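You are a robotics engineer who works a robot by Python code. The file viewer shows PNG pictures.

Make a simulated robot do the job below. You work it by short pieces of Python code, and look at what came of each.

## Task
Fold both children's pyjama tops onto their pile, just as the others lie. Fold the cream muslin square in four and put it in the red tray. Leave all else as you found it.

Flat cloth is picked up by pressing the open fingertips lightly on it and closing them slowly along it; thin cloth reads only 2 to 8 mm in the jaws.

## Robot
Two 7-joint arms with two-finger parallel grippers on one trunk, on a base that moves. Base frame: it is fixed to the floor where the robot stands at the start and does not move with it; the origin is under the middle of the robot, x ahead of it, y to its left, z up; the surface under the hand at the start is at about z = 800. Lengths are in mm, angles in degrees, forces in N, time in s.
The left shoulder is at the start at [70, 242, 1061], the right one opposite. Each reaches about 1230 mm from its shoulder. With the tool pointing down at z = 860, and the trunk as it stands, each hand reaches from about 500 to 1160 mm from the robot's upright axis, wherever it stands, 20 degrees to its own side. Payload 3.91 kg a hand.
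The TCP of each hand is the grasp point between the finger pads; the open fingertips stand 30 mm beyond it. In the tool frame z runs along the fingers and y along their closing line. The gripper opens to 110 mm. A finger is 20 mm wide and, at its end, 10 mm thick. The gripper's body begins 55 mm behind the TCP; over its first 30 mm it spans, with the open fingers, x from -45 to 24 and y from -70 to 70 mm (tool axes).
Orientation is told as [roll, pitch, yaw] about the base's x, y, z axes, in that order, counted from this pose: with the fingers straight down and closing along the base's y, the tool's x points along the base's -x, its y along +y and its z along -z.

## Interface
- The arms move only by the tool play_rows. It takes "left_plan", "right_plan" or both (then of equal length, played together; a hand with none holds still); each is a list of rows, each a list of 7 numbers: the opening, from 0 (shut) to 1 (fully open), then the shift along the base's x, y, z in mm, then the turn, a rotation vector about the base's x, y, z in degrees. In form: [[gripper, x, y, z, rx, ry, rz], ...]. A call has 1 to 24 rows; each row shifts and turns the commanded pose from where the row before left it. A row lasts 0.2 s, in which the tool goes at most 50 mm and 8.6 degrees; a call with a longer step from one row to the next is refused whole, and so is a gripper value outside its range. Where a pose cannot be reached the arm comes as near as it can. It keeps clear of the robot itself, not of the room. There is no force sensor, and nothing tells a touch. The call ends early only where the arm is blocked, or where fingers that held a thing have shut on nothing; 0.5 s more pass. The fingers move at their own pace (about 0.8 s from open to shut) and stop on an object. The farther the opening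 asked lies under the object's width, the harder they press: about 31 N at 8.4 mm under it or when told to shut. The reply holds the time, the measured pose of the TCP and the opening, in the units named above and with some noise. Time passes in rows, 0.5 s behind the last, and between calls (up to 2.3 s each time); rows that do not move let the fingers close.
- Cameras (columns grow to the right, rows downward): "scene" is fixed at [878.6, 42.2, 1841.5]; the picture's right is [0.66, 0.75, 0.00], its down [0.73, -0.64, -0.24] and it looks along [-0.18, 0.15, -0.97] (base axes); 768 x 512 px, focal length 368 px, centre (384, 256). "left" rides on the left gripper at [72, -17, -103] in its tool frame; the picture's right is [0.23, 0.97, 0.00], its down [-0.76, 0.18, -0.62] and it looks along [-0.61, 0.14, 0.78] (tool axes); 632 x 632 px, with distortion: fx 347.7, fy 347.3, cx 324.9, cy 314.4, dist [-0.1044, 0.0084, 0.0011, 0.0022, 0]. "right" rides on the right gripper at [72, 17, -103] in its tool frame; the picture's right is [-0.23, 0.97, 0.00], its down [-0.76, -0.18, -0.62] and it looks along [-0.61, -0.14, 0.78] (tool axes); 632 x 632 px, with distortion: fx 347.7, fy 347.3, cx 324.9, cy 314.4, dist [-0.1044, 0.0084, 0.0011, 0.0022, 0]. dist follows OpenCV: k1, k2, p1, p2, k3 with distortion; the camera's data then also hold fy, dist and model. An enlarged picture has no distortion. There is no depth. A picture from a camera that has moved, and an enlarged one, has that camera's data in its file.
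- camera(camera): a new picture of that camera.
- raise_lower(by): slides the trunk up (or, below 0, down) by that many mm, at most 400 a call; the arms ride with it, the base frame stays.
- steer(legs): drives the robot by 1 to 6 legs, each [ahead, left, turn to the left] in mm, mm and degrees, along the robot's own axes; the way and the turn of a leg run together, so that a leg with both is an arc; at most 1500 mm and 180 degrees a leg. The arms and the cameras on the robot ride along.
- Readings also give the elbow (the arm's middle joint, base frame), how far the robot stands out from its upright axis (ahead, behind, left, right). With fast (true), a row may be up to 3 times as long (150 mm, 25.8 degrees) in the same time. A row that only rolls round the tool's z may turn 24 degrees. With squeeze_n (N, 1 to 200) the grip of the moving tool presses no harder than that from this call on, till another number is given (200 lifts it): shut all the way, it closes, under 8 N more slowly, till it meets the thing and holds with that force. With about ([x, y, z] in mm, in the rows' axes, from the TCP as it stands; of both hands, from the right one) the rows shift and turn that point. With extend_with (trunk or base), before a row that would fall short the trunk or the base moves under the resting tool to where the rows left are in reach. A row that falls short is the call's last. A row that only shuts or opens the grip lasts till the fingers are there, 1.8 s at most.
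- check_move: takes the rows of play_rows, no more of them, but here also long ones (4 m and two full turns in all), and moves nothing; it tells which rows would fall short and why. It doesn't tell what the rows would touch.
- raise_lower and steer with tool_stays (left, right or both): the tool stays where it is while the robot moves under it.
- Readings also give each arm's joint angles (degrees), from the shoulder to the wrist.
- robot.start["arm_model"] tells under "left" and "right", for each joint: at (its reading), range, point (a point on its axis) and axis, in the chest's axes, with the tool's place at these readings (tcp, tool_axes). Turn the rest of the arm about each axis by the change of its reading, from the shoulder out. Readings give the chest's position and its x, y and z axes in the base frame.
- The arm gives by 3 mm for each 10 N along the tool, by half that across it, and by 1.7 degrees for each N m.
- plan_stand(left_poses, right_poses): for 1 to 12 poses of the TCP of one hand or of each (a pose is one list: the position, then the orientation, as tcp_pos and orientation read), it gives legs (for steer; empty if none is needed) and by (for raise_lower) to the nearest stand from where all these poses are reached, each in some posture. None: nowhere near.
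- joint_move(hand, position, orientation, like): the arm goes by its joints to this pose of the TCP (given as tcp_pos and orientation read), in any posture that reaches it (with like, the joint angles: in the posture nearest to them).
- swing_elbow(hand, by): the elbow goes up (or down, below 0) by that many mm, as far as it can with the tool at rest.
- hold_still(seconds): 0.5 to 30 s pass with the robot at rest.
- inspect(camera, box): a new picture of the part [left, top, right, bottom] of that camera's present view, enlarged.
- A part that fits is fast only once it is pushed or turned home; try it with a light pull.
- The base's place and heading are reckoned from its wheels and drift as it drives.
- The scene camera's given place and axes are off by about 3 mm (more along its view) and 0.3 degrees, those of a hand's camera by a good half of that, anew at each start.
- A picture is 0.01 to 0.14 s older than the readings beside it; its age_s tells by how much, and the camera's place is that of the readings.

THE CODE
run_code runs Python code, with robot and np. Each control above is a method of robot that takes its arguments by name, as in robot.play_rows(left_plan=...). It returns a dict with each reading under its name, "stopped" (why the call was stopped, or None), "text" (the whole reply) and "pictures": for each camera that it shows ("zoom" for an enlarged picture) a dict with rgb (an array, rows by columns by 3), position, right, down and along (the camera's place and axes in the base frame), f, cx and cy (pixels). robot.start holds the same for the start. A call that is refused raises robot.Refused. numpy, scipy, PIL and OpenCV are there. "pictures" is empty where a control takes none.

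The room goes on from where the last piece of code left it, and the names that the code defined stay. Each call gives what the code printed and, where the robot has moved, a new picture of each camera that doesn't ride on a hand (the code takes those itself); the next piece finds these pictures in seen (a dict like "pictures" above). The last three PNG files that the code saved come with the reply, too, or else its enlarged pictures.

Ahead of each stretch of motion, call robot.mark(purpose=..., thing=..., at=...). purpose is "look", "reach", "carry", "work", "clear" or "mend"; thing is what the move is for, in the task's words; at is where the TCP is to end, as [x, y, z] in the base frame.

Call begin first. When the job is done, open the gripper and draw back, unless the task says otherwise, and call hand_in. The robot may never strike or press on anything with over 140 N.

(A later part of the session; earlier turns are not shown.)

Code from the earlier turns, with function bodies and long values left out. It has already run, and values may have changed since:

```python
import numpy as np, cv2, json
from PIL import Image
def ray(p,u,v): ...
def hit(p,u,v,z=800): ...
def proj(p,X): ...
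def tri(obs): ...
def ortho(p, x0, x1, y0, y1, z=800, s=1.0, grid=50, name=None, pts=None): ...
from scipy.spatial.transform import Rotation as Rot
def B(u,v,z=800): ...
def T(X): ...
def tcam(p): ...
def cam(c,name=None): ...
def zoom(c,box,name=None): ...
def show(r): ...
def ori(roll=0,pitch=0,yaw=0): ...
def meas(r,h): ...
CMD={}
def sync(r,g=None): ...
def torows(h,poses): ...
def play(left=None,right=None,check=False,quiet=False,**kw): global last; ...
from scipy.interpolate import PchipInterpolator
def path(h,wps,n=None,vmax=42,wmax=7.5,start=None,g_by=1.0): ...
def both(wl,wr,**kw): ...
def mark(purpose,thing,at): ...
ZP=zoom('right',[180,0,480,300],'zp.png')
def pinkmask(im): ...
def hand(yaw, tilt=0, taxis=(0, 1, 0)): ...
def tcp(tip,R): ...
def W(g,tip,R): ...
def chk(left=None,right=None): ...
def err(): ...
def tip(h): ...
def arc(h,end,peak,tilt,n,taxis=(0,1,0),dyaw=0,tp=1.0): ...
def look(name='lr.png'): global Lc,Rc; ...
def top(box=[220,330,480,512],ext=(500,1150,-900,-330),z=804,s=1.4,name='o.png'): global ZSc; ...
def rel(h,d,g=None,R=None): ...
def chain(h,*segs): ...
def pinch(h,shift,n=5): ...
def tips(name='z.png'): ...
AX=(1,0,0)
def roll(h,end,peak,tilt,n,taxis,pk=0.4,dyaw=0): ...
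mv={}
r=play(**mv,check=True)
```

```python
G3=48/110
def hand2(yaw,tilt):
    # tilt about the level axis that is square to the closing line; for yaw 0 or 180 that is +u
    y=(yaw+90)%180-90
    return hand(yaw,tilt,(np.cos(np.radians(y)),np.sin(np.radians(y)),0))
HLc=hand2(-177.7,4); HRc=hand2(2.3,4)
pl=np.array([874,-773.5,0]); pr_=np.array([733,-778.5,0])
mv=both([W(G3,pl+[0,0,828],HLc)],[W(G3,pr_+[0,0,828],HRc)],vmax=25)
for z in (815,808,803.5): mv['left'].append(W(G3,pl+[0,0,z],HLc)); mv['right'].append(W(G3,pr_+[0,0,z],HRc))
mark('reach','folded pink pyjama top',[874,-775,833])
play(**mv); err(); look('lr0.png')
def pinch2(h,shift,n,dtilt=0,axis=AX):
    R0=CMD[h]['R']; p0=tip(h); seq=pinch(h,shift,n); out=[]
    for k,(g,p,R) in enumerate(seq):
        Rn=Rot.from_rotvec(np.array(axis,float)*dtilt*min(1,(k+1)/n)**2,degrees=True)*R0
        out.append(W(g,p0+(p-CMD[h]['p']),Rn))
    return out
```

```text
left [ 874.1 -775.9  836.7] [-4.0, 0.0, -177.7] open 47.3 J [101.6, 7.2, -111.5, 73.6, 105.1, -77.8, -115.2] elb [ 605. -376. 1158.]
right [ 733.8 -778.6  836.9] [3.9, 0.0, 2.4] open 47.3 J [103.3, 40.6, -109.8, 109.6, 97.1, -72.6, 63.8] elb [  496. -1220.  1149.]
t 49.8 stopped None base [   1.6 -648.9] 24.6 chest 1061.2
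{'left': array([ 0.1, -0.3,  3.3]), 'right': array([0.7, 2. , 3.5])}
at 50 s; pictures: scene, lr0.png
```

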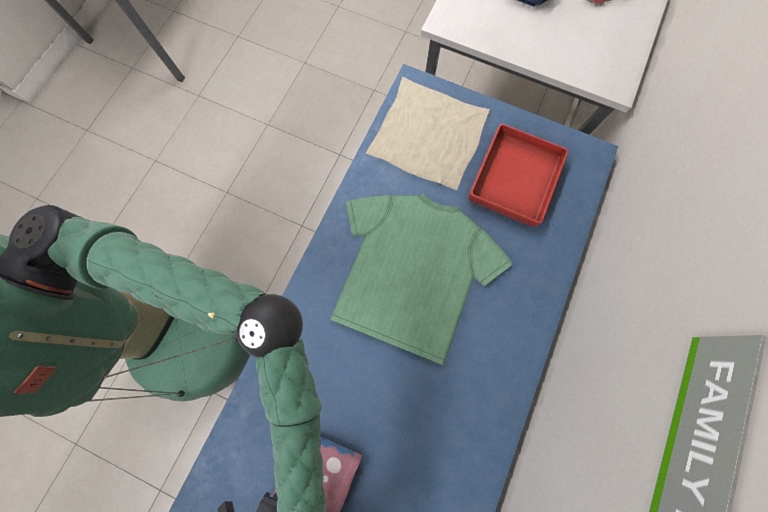

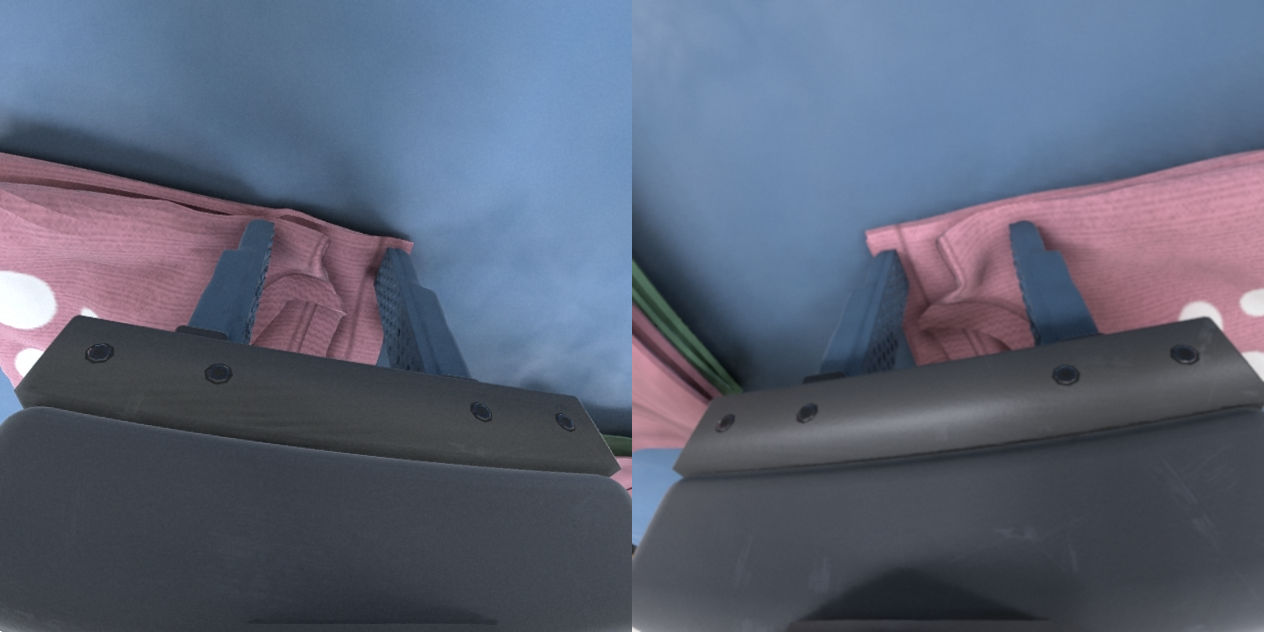

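```python
play(left=pinch2('left',[-0.7,17,0],8,3),right=pinch2('right',[-0.7,17,0],8,3)); err(); tips(); look()
```

```text
left [ 873.2 -761.5  836.5] [-7.0, 0.1, -177.5] open 8.8 J [102.1, 7.5, -112.4, 74.2, 104.3, -79.8, -114.8] elb [ 605. -373. 1162.]
right [ 733.5 -764.4  837.3] [6.9, 0.0, 2.4] open 8.5 J [102.2, 40.4, -108.4, 109.4, 97.9, -70.9, 63.7] elb [  499. -1218.  1142.]
t 54.1 stopped None base [   1.6 -648.9] 24.6 chest 1061.0
{'left': array([-0.1, -1.4,  3.2]), 'right': array([1.1, 0.7, 4. ])}
at 55 s; pictures: scene, z.png, lr.png
```

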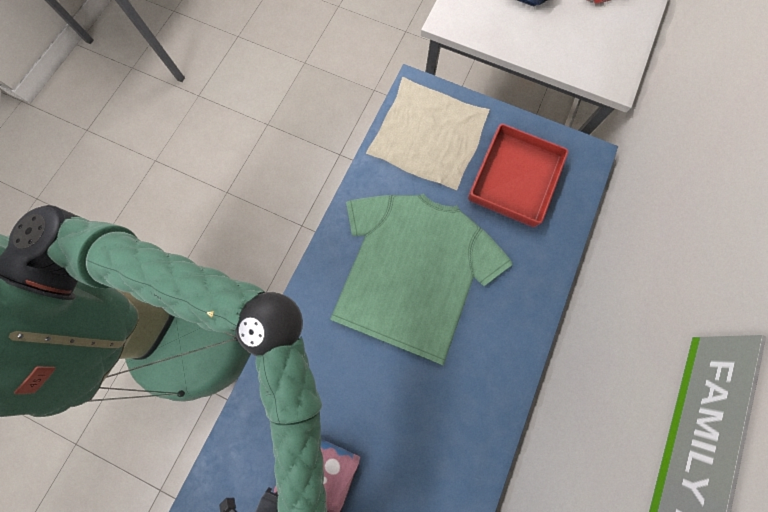

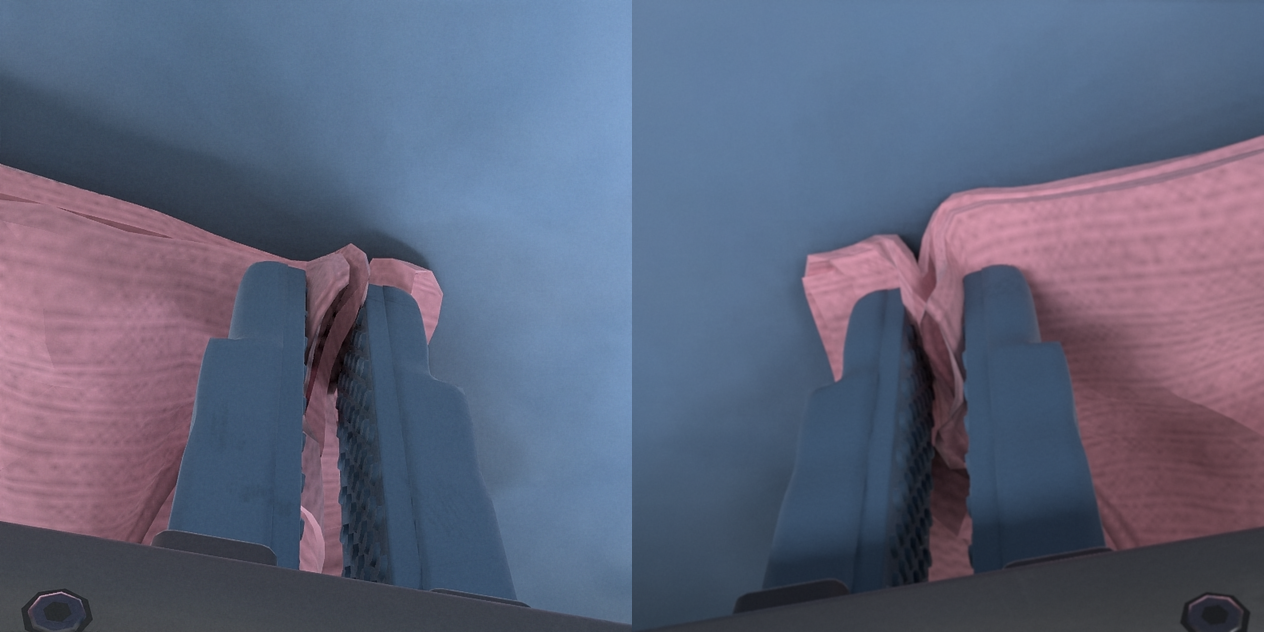

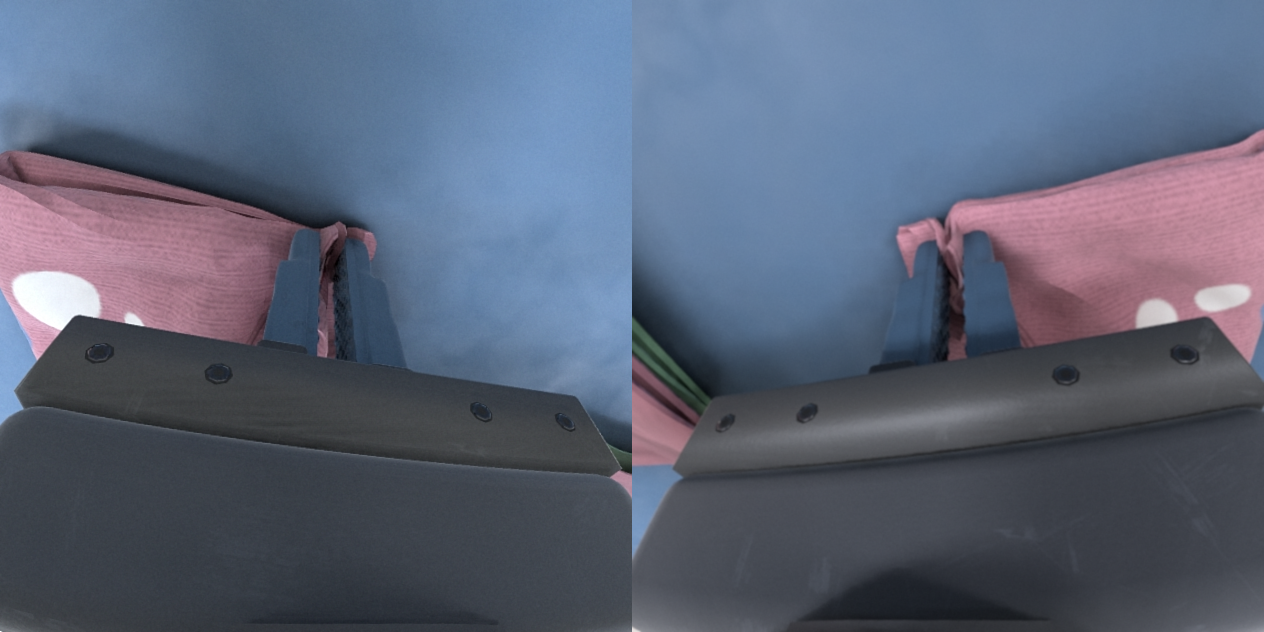

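```python
class Pair:
    """both hands as one body: mid point of the tips, heading of the open end, lean of the fingers back toward the fold"""
    def __init__(s,lean):
        a,b=tip('left'),tip('right'); s.mid=(a+b)/2; s.half=np.linalg.norm((a-b)[:2])/2
        d=a-b; s.head=np.degrees(np.arctan2(d[1],d[0]))-90; s.lean=lean
        F=s.frame(s.head,lean); s.loc={h:F.inv()*CMD[h]['R'] for h in CMD}
    def frame(s,head,lean): return ori(0,0,head)*ori(0,lean,0)
    def poses(s,states):
        out={'left':[],'right':[]}
        for x in states:
            F=s.frame(x[3],x[4]); y=ori(0,0,x[3]).apply([0,1.,0])
            for h,sg in (('left',1),('right',-1)): out[h].append(W(CMD[h]['g'],np.array(x[:3])+sg*s.half*y,F*s.loc[h]))
        return out
    def plan(s,wps,vmax=30,wmax=6.5):
        X=np.array([[*s.mid,s.head,s.lean]]+[list(w) for w in wps],float)
        def cost(D): return np.maximum((np.linalg.norm(D[:,:3],axis=1)+np.abs(np.radians(D[:,3]))*s.half*0.7)/vmax,np.hypot(D[:,3],D[:,4])/wmax)+1e-9
        t=np.r_[0,np.cumsum(cost(np.diff(X,axis=0)))]; f=PchipInterpolator(t,X); tt=np.linspace(0,t[-1],800)
        sl=np.r_[0,np.cumsum(cost(np.diff(f(tt),axis=0)))]; n=int(np.ceil(sl[-1]+2.5))
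        k=np.arange(n)+0.5; w=np.minimum(1,np.minimum(k/2.5,(n-k)/2.5)); w=np.cumsum(w)/w.sum()
        s.st=f(np.interp(w*sl[-1],sl,tt)); return s.poses(s.st)
    def done(s): x=s.st[-1]; s.mid=np.array(x[:3]); s.head=x[3]; s.lean=x[4]
pp=Pair(7); print(pp.mid,pp.head,pp.half)
PH=4.2; PD=np.array([np.cos(np.radians(PH)),np.sin(np.radians(PH))]); PF=np.array([598,-1008.])
def onp(d,z,lean): q=PF+d*PD; return [q[0],q[1],z,PH,lean]
up=[[801,-742,870,pp.head,4],[795,-725,950,pp.head+3,0],[760,-760,1015,pp.head+22,0],[650,-900,1030,-25,0],onp(-25,1028,0)]
down=[onp(-3,1003,2),onp(45,965,8),onp(100,915,16),onp(135,875,22),onp(148,856,25)]
play(**pp.plan(up+down),check=True)
play(**pp.plan(up),check=True)
```

```text
[ 802.8 -759.   803.5] -87.9690857631469 70.5443123150265
left 32 max step 31.2 6.4
right 32 max step 31.2 6.4
every row is in reach
left 24 max step 29.5 6.3
right 24 max step 29.5 6.3
every row is in reach
at 57 s; pictures: scene
```

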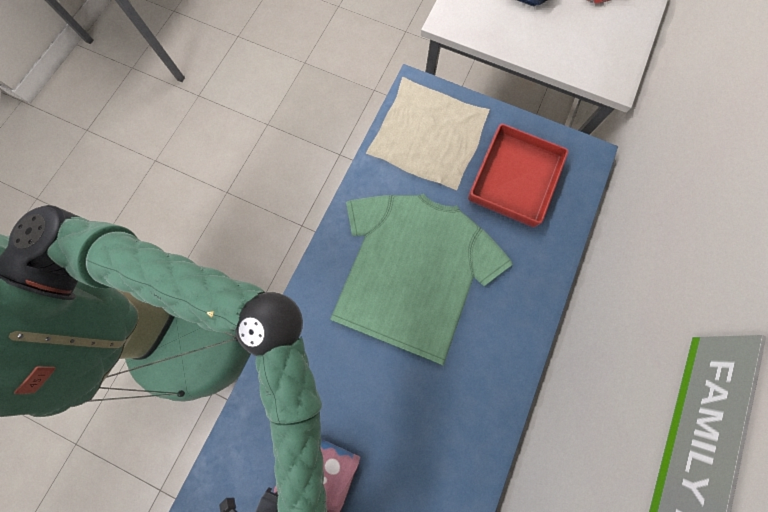

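```python
mark('carry','folded pink pyjama top to the pile',[750,-926,885])
mv=pp.plan([[801,-742,870,pp.head,4],[795,-728,945,pp.head+4,0]]); play(**mv); pp.done(); look(); zoom('scene',[240,400,400,512],'z.png');
```

```text
left [ 865.3 -720.3  975.2] [0.1, -0.3, -173.9] open 8.2 J [109.1, 15.2, -106.4, 79.6, 110.0, -82.5, -113.3] elb [ 579. -302. 1225.]
right [ 725.8 -734.2  975.5] [0.1, 0.0, 6.0] open 8.5 J [112.0, 36.0, -105.0, 108.3, 105.7, -82.8, 62.9] elb [  500. -1183.  1225.]
t 59.6 stopped None base [   1.6 -648.9] 24.6 chest 1060.9
at 60 s; pictures: scene, lr.png, z.png
```

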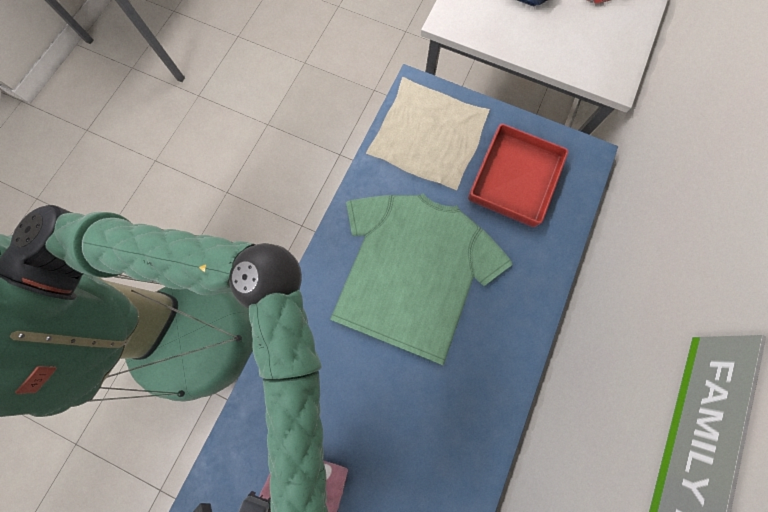

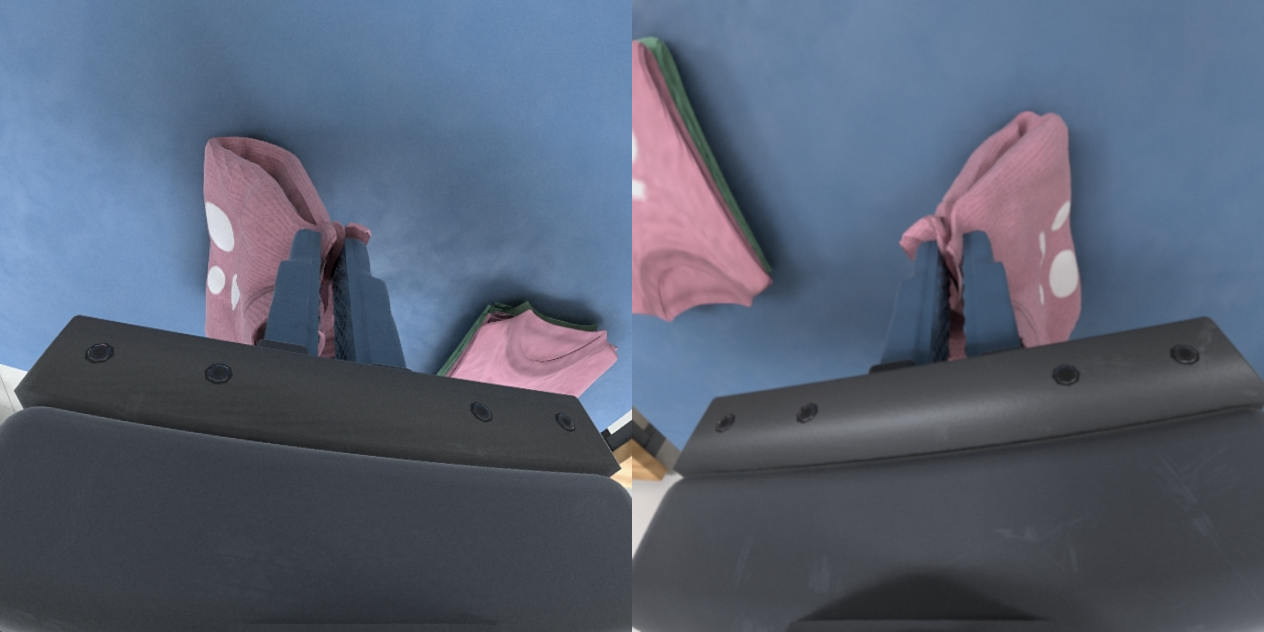

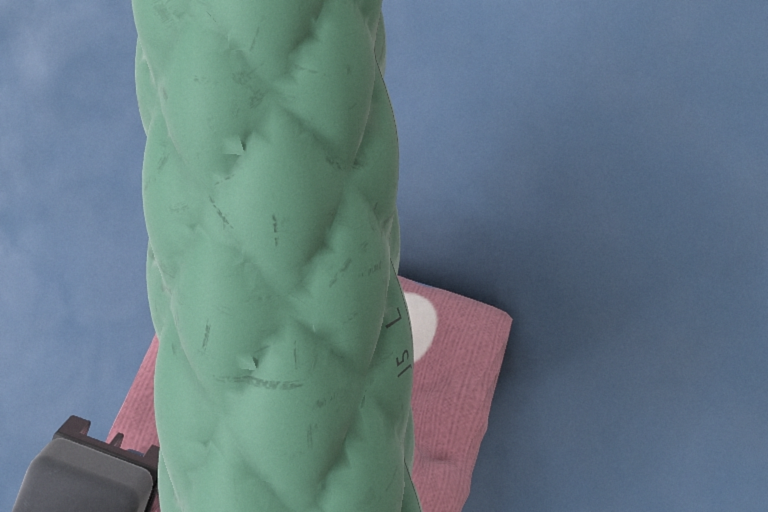

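```python
Lp,Rp=Lc,Rc
print('pile tips',tri([(Lp,530,309),(ZP,473,546)]),tri([(Lp,608,330),(ZP,312,587)]),tri([(Rp,120,306),(ZP,473,546)]),tri([(Rp,39,320),(ZP,312,587)]))
mv=pp.plan([[770,-750,1012,pp.head+16,0],[655,-895,1030,-27,0],onp(-22,1025,0)])
r=play(**mv,check=True)
if 'every row' in r['text']:
    play(**mv); pp.done(); look()
    a=ortho(Lc,520,860,-1130,-860,z=835,s=2,grid=20); b=ortho(Rc,520,860,-1130,-860,z=835,s=2,grid=20)
    Image.fromarray(np.hstack([a,b])).save('o2.png')
```

```text
pile tips (array([ 815.38729035, -941.81337654,  827.99901788]), [0.5, 0.5]) (array([  822.10861442, -1041.85531604,   828.57166428]), [1.6, 1.6]) (array([ 816.27443245, -941.20244187,  825.85184142]), [0.0, 0.0]) (array([  821.45392022, -1041.18207706,   826.17211227]), [0.5, 0.5])
left 19 max step 28.4 6.3
right 19 max step 27.0 6.3
every row is in reach
left [ 571.4 -938.4 1054.8] [0.2, -0.1, -85.5] open 7.5 J [130.6, -1.6, -108.9, 97.8, 129.8, -69.1, -0.4] elb [ 490. -460. 1403.]
right [  582.1 -1078.6  1055. ] [0.0, 0.1, 94.5] open 7.5 J [116.1, 75.8, -95.8, 122.7, 105.5, -102.9, -46.3] elb [  223. -1410.  1132.]
t 64.0 stopped None base [   1.6 -648.9] 24.6 chest 1060.5
at 64 s; pictures: scene, lr.png, o2.png
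```

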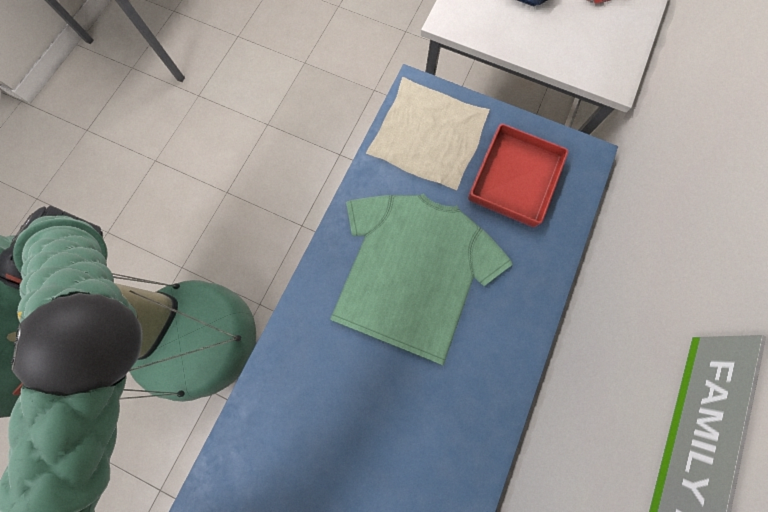

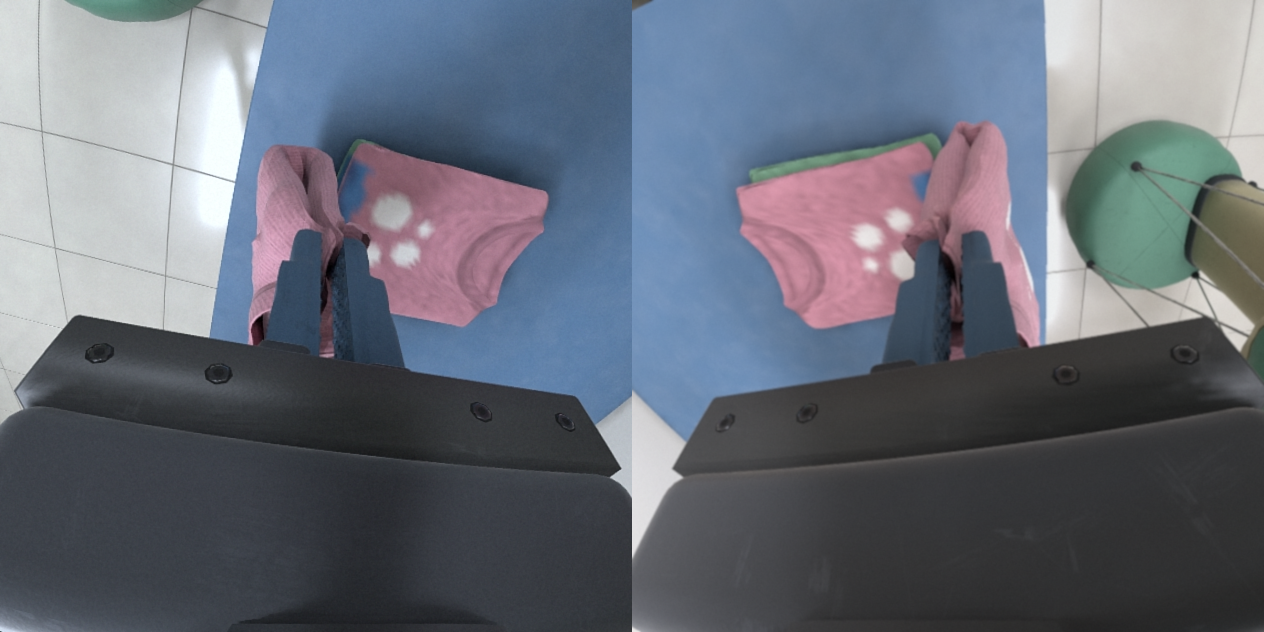

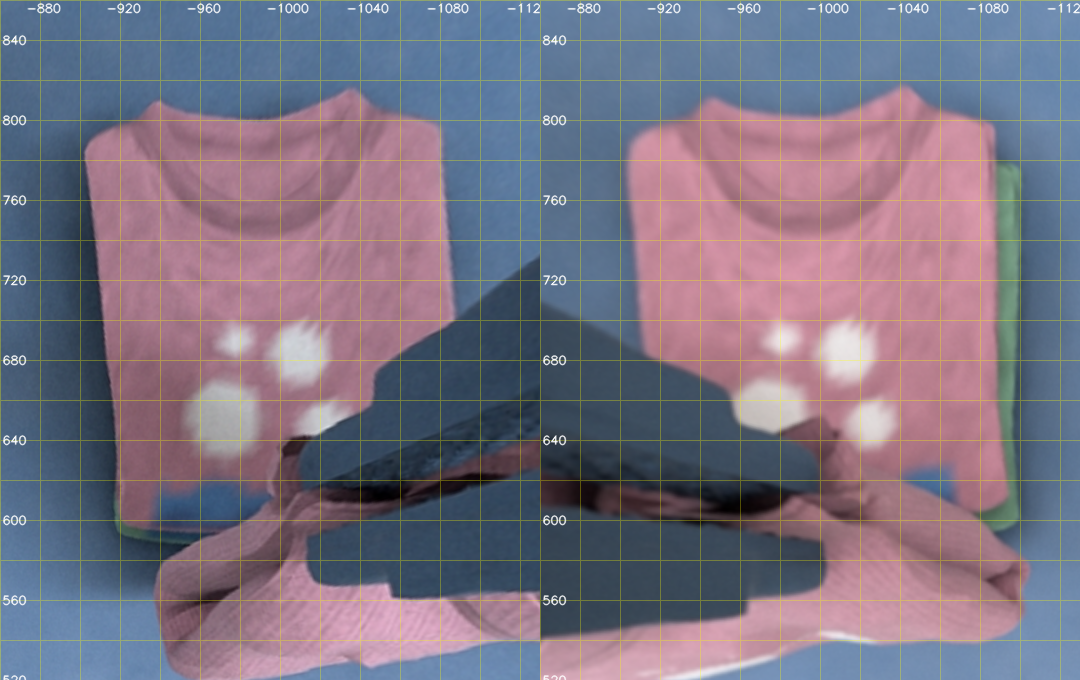

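```python
PF=np.array([598,-1003.])
mv=pp.plan([onp(18,994,2),onp(70,964,8),onp(114,921,15),onp(141,878,22),onp(149,853,25)],vmax=22)
r=play(**mv,check=True)
if 'every row' in r['text']:
    play(**mv); pp.done(); err(); look()
    a=ortho(Lc,540,860,-1130,-860,z=835,s=2,grid=20); b=ortho(Rc,540,860,-1130,-860,z=835,s=2,grid=20)
    Image.fromarray(np.hstack([a,b])).save('o2.png')
```

```text
left 14 max step 22.8 3.1
right 14 max step 22.8 3.1
every row is in reach
left [ 754.4 -920.7  881. ] [-24.7, 0.3, -85.5] open 7.5 J [105.2, -4.1, -113.4, 68.3, 136.8, -83.1, -24.2] elb [ 595. -483. 1187.]
right [  765.2 -1059.4   880.7] [25.0, -0.3, 94.5] open 7.5 J [101.5, 54.1, -106.2, 91.7, 109.5, -103.9, -57.7] elb [  412. -1312.  1120.]
t 68.0 stopped None base [   1.6 -648.9] 24.6 chest 1060.0
{'left': array([0.3, 0.1, 0.8]), 'right': array([0.8, 2.1, 0.5])}
at 68 s; pictures: scene, lr.png, o2.png
```

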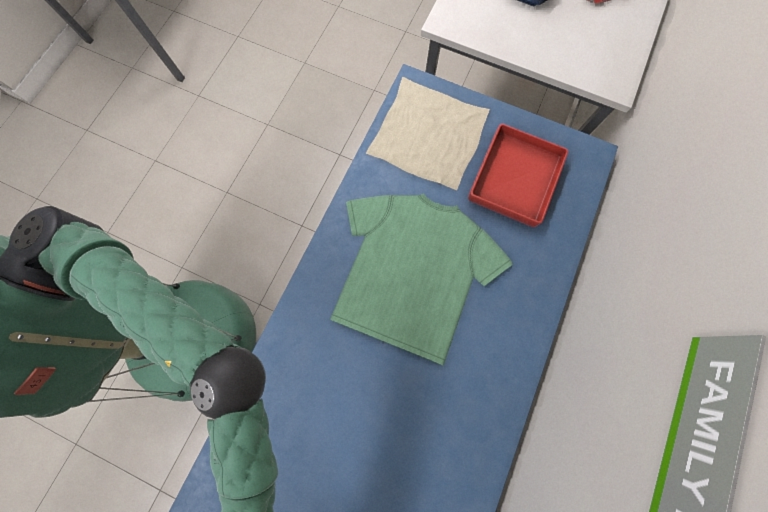

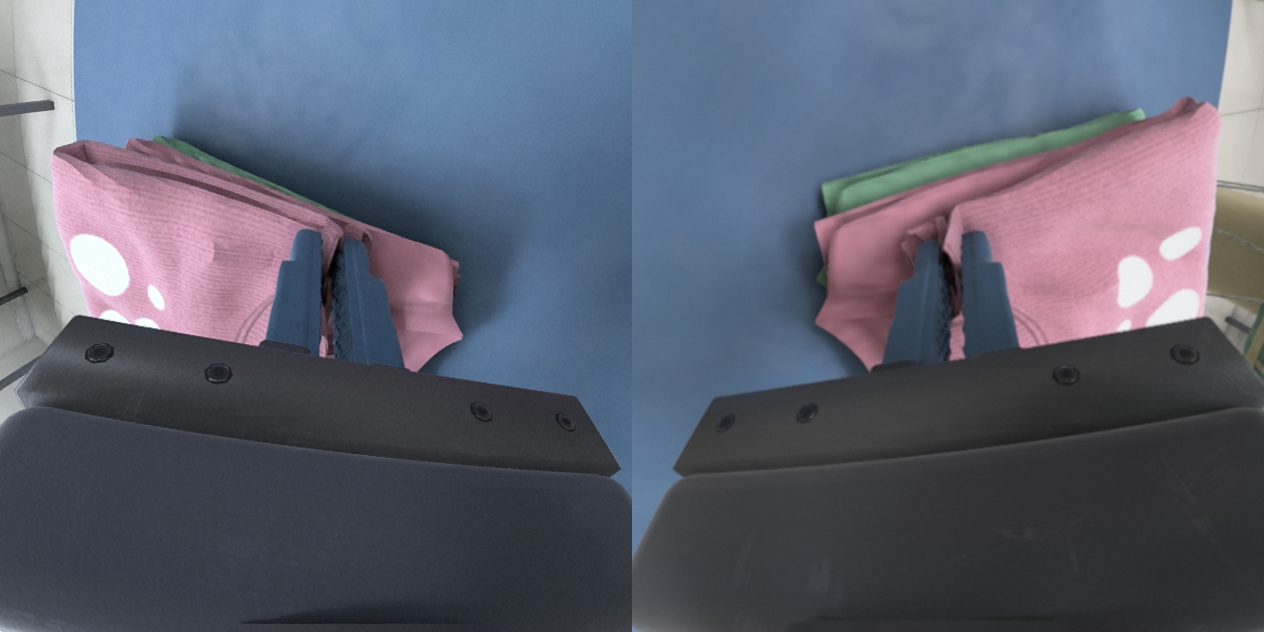

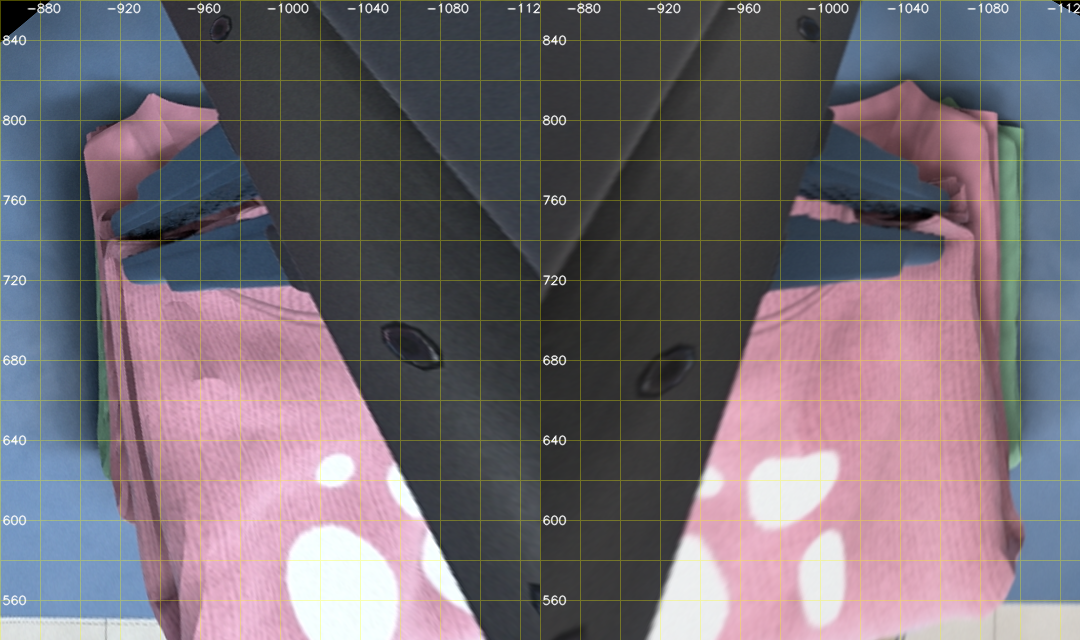

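```python
print('small dot',tri([(Lc,156,297),(Rc,492,328)]))
for z in (840,850,860): print(z,np.round(hit(Lc,54,153,z)),np.round(hit(Rc,587,110,z)))
print('pile corner',np.round(hit(Lc,127,143,828)))
a=zoom('left',[30,100,230,300]); b=zoom('right',[420,70,620,270]); Image.fromarray(np.hstack([a['rgb'],b['rgb']])).save('z.png')
```

```text
small dot (array([ 659.83920148, -985.58966112,  868.31816142]), [0.2, 0.2])
840 [ 532. -951.  840.] [  565. -1092.   840.]
850 [ 549. -944.  850.] [  582. -1095.   850.]
860 [ 566. -937.  860.] [  598. -1097.   860.]
pile corner [ 592. -927.  828.]
at 68 s; pictures: z.png
```

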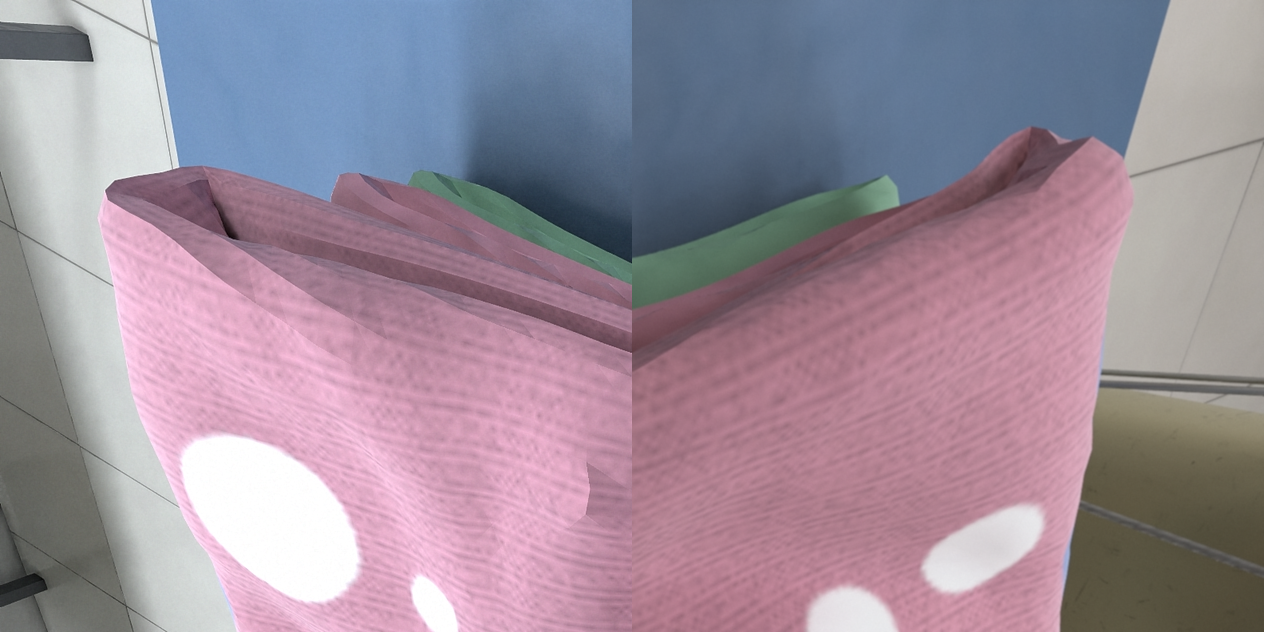

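```python
e=onp(170,853,25); e[3]=PH-1.5; e[1]+=1
mv=pp.plan([e],vmax=10); play(**mv,quiet=True); pp.done()
mark('clear','folded pink pyjama top',[790,-915,960])
mv={}
for h in ('left','right'):
    l=[rel(h,[2,0,1],g=0.17),rel(h,[6,0,3],g=0.27),rel(h,[12,1,7],g=0.32),rel(h,[24,2,18],g=0.34)]
    mv[h]=l+path(h,[rel(h,[42,20 if h=='left' else 3,85],g=0.34,R=hand(-88 if h=='left' else 92,20))],n=4,start=l[-1])
play(**mv); look()
a=ortho(Lc,540,860,-1130,-860,z=850,s=2,grid=20); b=ortho(Rc,540,860,-1130,-860,z=850,s=2,grid=20)
Image.fromarray(np.hstack([a,b])).save('o2.png')
```

```text
left [ 819.6 -898.   964.7] [-20.1, 0.6, -87.9] open 38.1 J [109.3, -4.8, -113.0, 59.8, 136.0, -90.1, -31.2] elb [ 583. -489. 1224.]
right [  826.8 -1055.    964.8] [20.0, -0.5, 91.9] open 37.7 J [105.6, 49.7, -103.7, 83.2, 110.3, -106.1, -58.4] elb [  436. -1284.  1153.]
t 71.6 stopped None base [   1.6 -648.9] 24.6 chest 1059.7
at 72 s; pictures: scene, lr.png, o2.png
```

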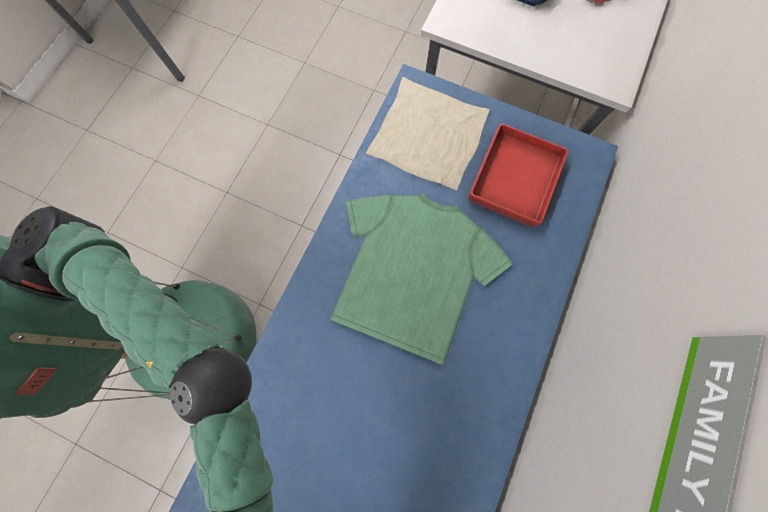

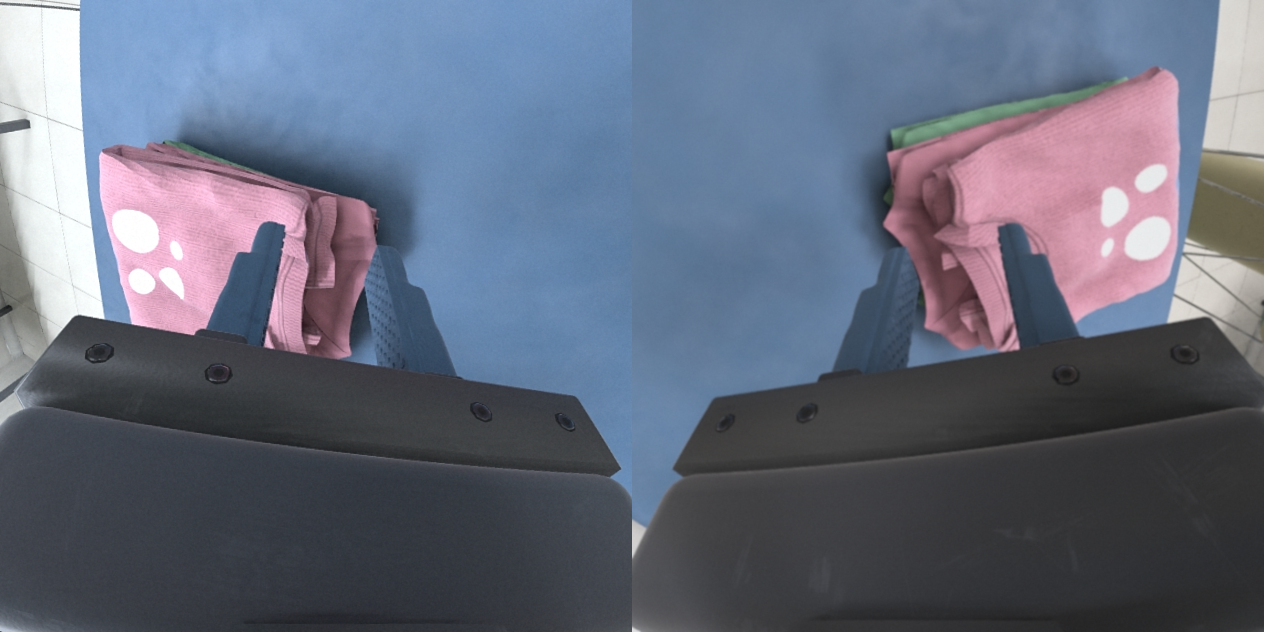

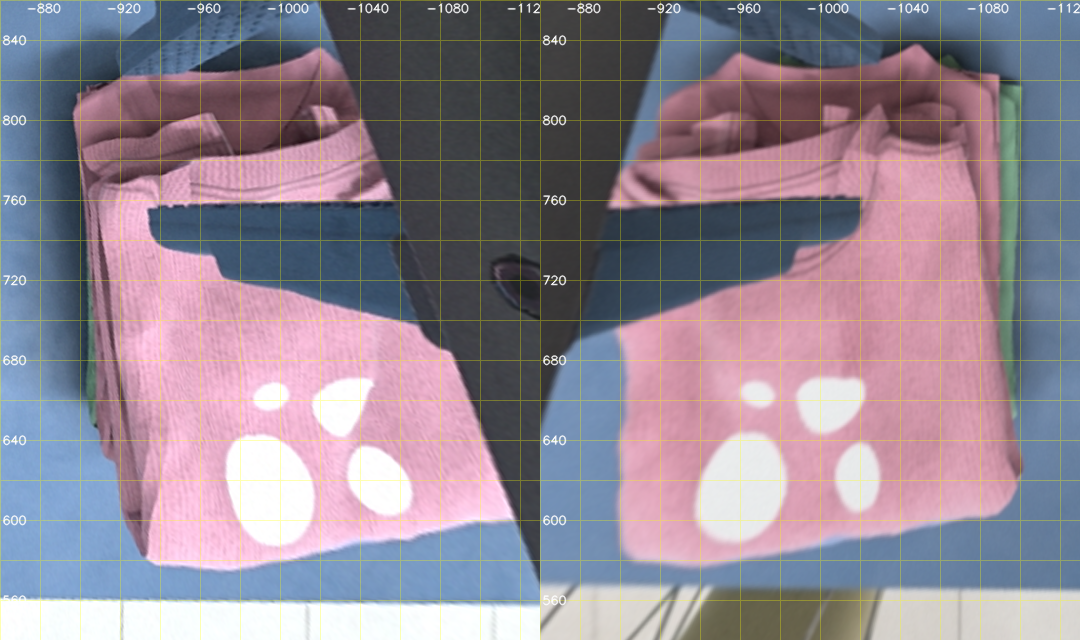

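```python
print('small dot',tri([(Lc,177,250),(Rc,475,247)]),'big',tri([(Lc,135,231),(Rc,515,238)]),'mid',tri([(Lc,142,281),(Rc,519,178)]))
print('pile tip',np.round(hit(Rc,252,226,827)),np.round(hit(Rc,294,329,827)))
print('corner L',tri([(Lc,100,153),(Rc,535,283)]))
a=zoom('left',[230,160,430,360]); b=zoom('right',[230,140,450,360]); Image.fromarray(np.hstack([a['rgb'],b['rgb']])).save('z.png')
```

```text
small dot (array([ 677.29073007, -981.17683952,  867.17748198]), [0.4, 0.4]) big (array([ 638.67861285, -977.83527381,  870.97178583]), [1.1, 1.1]) mid (array([  640.72556175, -1028.19682858,   869.16084958]), [0.6, 0.6])
pile tip [  837. -1039.   827.] [ 831. -938.  827.]
corner L (array([ 609.10764051, -922.39820184,  873.97524058]), [0.8, 0.8])
at 72 s; pictures: z.png
```

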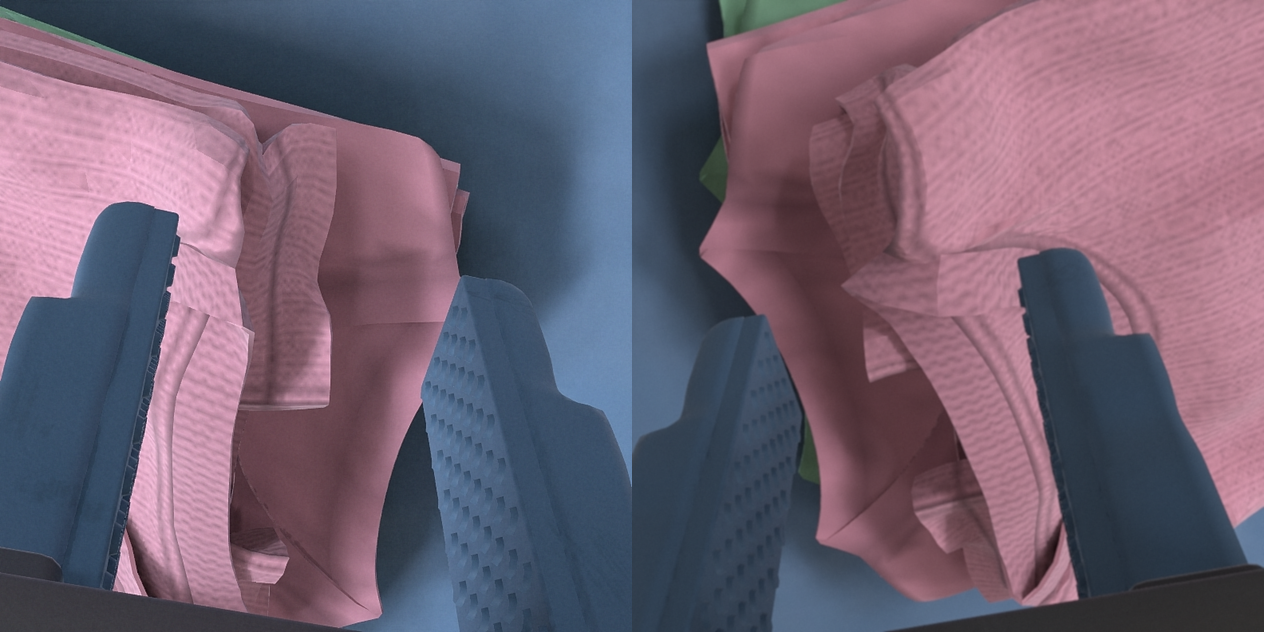

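```python
from scipy.ndimage import uniform_filter, gaussian_filter
def sweep(A,Bc,ext,zs,s=1.0,win=17):
    def g(p,z):
        im=ortho(p,*ext,z=z,s=s,grid=0).astype(np.float32); y=im.mean(2)
        return gaussian_filter(y,0.8)-gaussian_filter(y,6), im
    sc=[]
    for z in zs:
        a,ia=g(A,z); b,ib=g(Bc,z)
        n=uniform_filter(a*b,win)/np.sqrt(uniform_filter(a*a,win)*uniform_filter(b*b,win)+1e-2)
        sc.append(n)
    sc=np.array(sc); return np.array(zs)[sc.argmax(0)],sc.max(0)
A=zoom('left',[80,100,400,420]); Bz=zoom('right',[230,50,570,390])
ext=(590,850,-1110,-890); zs=np.arange(825,890,1.0)
H,Q=sweep(A,Bz,ext,zs,win=21)
print('v   ',[-890-j for j in range(20,220,20)])
for i in range(10,260,15): print(850-i,[int(H[i,j]) if Q[i,j]>0.45 else 0 for j in range(20,220,20)])
Image.fromarray(np.hstack([A['rgb'],Bz['rgb']])).save('z.png')
```

```text
v    [-910, -930, -950, -970, -990, -1010, -1030, -1050, -1070, -1090]
840 [0, 0, 0, 882, 885, 882, 827, 829, 0, 0]
825 [0, 831, 0, 826, 831, 825, 828, 829, 0, 0]
810 [832, 831, 855, 825, 859, 860, 846, 0, 0, 0]
795 [841, 0, 856, 875, 871, 871, 825, 0, 0, 0]
780 [0, 880, 866, 873, 870, 863, 825, 0, 0, 0]
765 [0, 874, 889, 883, 871, 865, 0, 0, 0, 0]
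750 [0, 876, 858, 857, 854, 853, 0, 0, 870, 0]
735 [0, 0, 0, 825, 825, 0, 0, 0, 869, 0]
720 [0, 0, 0, 881, 0, 0, 0, 889, 834, 0]
705 [0, 868, 0, 0, 889, 872, 0, 0, 0, 836]
690 [863, 867, 859, 870, 869, 872, 867, 855, 0, 0]
675 [865, 867, 0, 868, 868, 869, 865, 0, 843, 849]
660 [869, 872, 869, 868, 867, 868, 866, 870, 865, 849]
645 [870, 0, 872, 869, 870, 868, 867, 873, 0, 859]
630 [871, 874, 875, 875, 874, 868, 884, 876, 866, 859]
615 [872, 871, 850, 875, 882, 876, 881, 876, 874, 0]
600 [0, 846, 847, 839, 0, 833, 869, 868, 865, 861]
at 72 s; pictures: z.png
```

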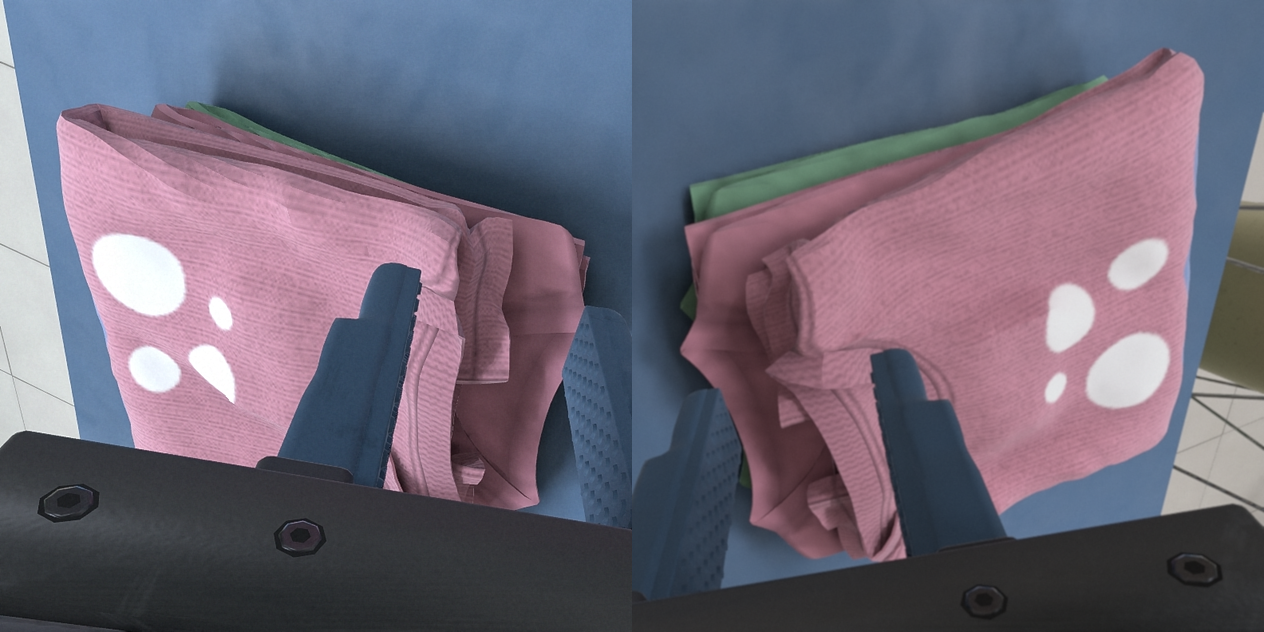

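```python
HLd=hand(-86,5); HRd=hand(94,5); g=36/110
pl=np.array([764,-929,0.]); pr_=np.array([779,-1057,0.])
mv=both([W(g,pl+[3,0,892],HLd),W(g,pl+[0,0,862],HLd)],[W(g,pr_+[3,0,892],HRd),W(g,pr_+[0,0,862],HRd)],vmax=28)
for z in (848,840,835.5): mv['left'].append(W(g,pl+[0,0,z],HLd)); mv['right'].append(W(g,pr_+[0,0,z],HRd))
mark('work','folded pink pyjama top: smooth it flat',[766,-929,865])
play(**mv); err(); tips(); look()
```

```text
left [ 769.2 -928.   877.6] [-4.3, 0.0, -85.8] open 35.0 J [111.1, -5.6, -118.6, 74.7, 124.5, -69.5, -18.3] elb [ 579. -495. 1238.]
right [  784.9 -1055.2   876.7] [4.8, -0.3, 93.8] open 34.7 J [100.8, 58.2, -103.5, 98.0, 97.7, -88.6, -55.2] elb [  383. -1335.  1113.]
t 73.9 stopped None base [   1.6 -648.9] 24.6 chest 1062.0
{'left': array([ 2.6,  1. , 12.2]), 'right': array([ 3.3,  1.8, 11.3])}
at 74 s; pictures: scene, z.png, lr.png
```

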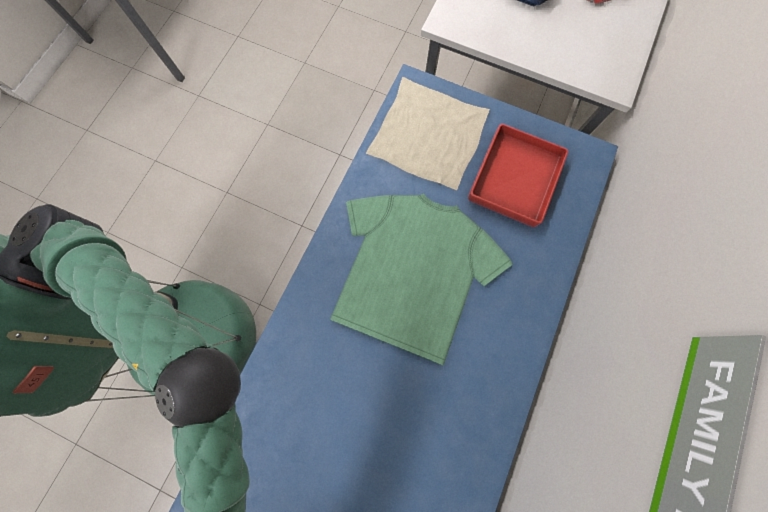

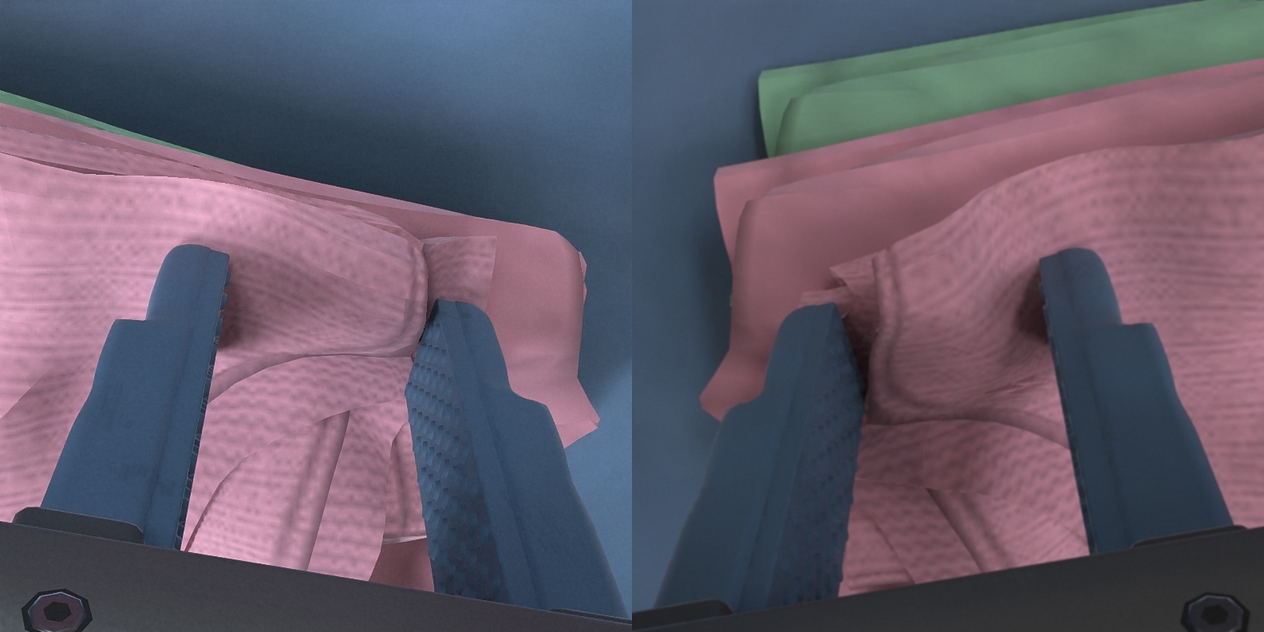

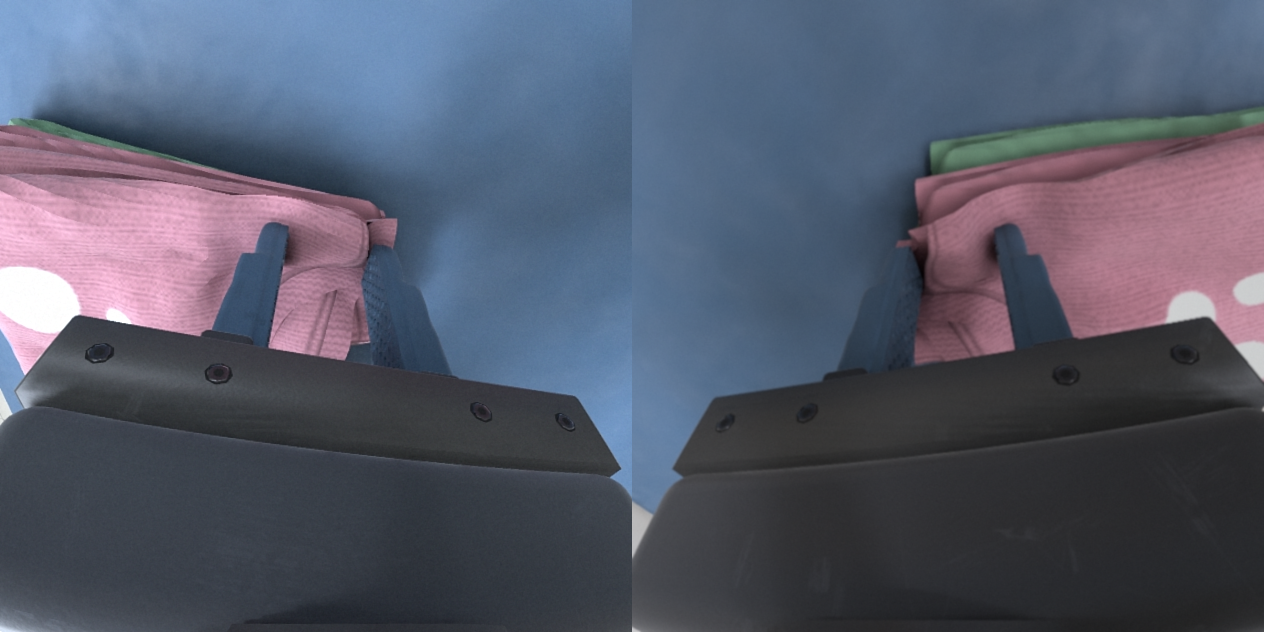

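```python
L_old,R_old=Lc,Rc
play(left=[rel('left',[1,0,5]),rel('left',[2.5,0.5,10])],right=[rel('right',[1.5,0.5,5]),rel('right',[3,1.5,9.5])]); err(); look(); tips()
a=ortho(Lc,620,860,-1030,-860,z=832,s=2.6,grid=20); b=ortho(Rc,620,860,-1130,-960,z=832,s=2.6,grid=20)
Image.fromarray(np.hstack([a,b])).save('o2.png')
```

```text
left [ 769.6 -927.9  874.8] [-5.0, 0.5, -86.0] open 35.0 J [111.1, -5.4, -118.3, 75.0, 124.7, -70.2, -18.2] elb [ 578. -493. 1238.]
right [  785.5 -1053.7   874.7] [5.0, -0.6, 93.9] open 37.1 J [101.9, 58.2, -104.6, 98.5, 98.3, -88.2, -54.9] elb [  382. -1335.  1117.]
t 76.9 stopped None base [   1.6 -648.9] 24.6 chest 1060.5
{'left': array([ 0.5,  0.6, -0.6]), 'right': array([ 0.9,  1.8, -0.2])}
at 77 s; pictures: scene, lr.png, z.png, o2.png
```

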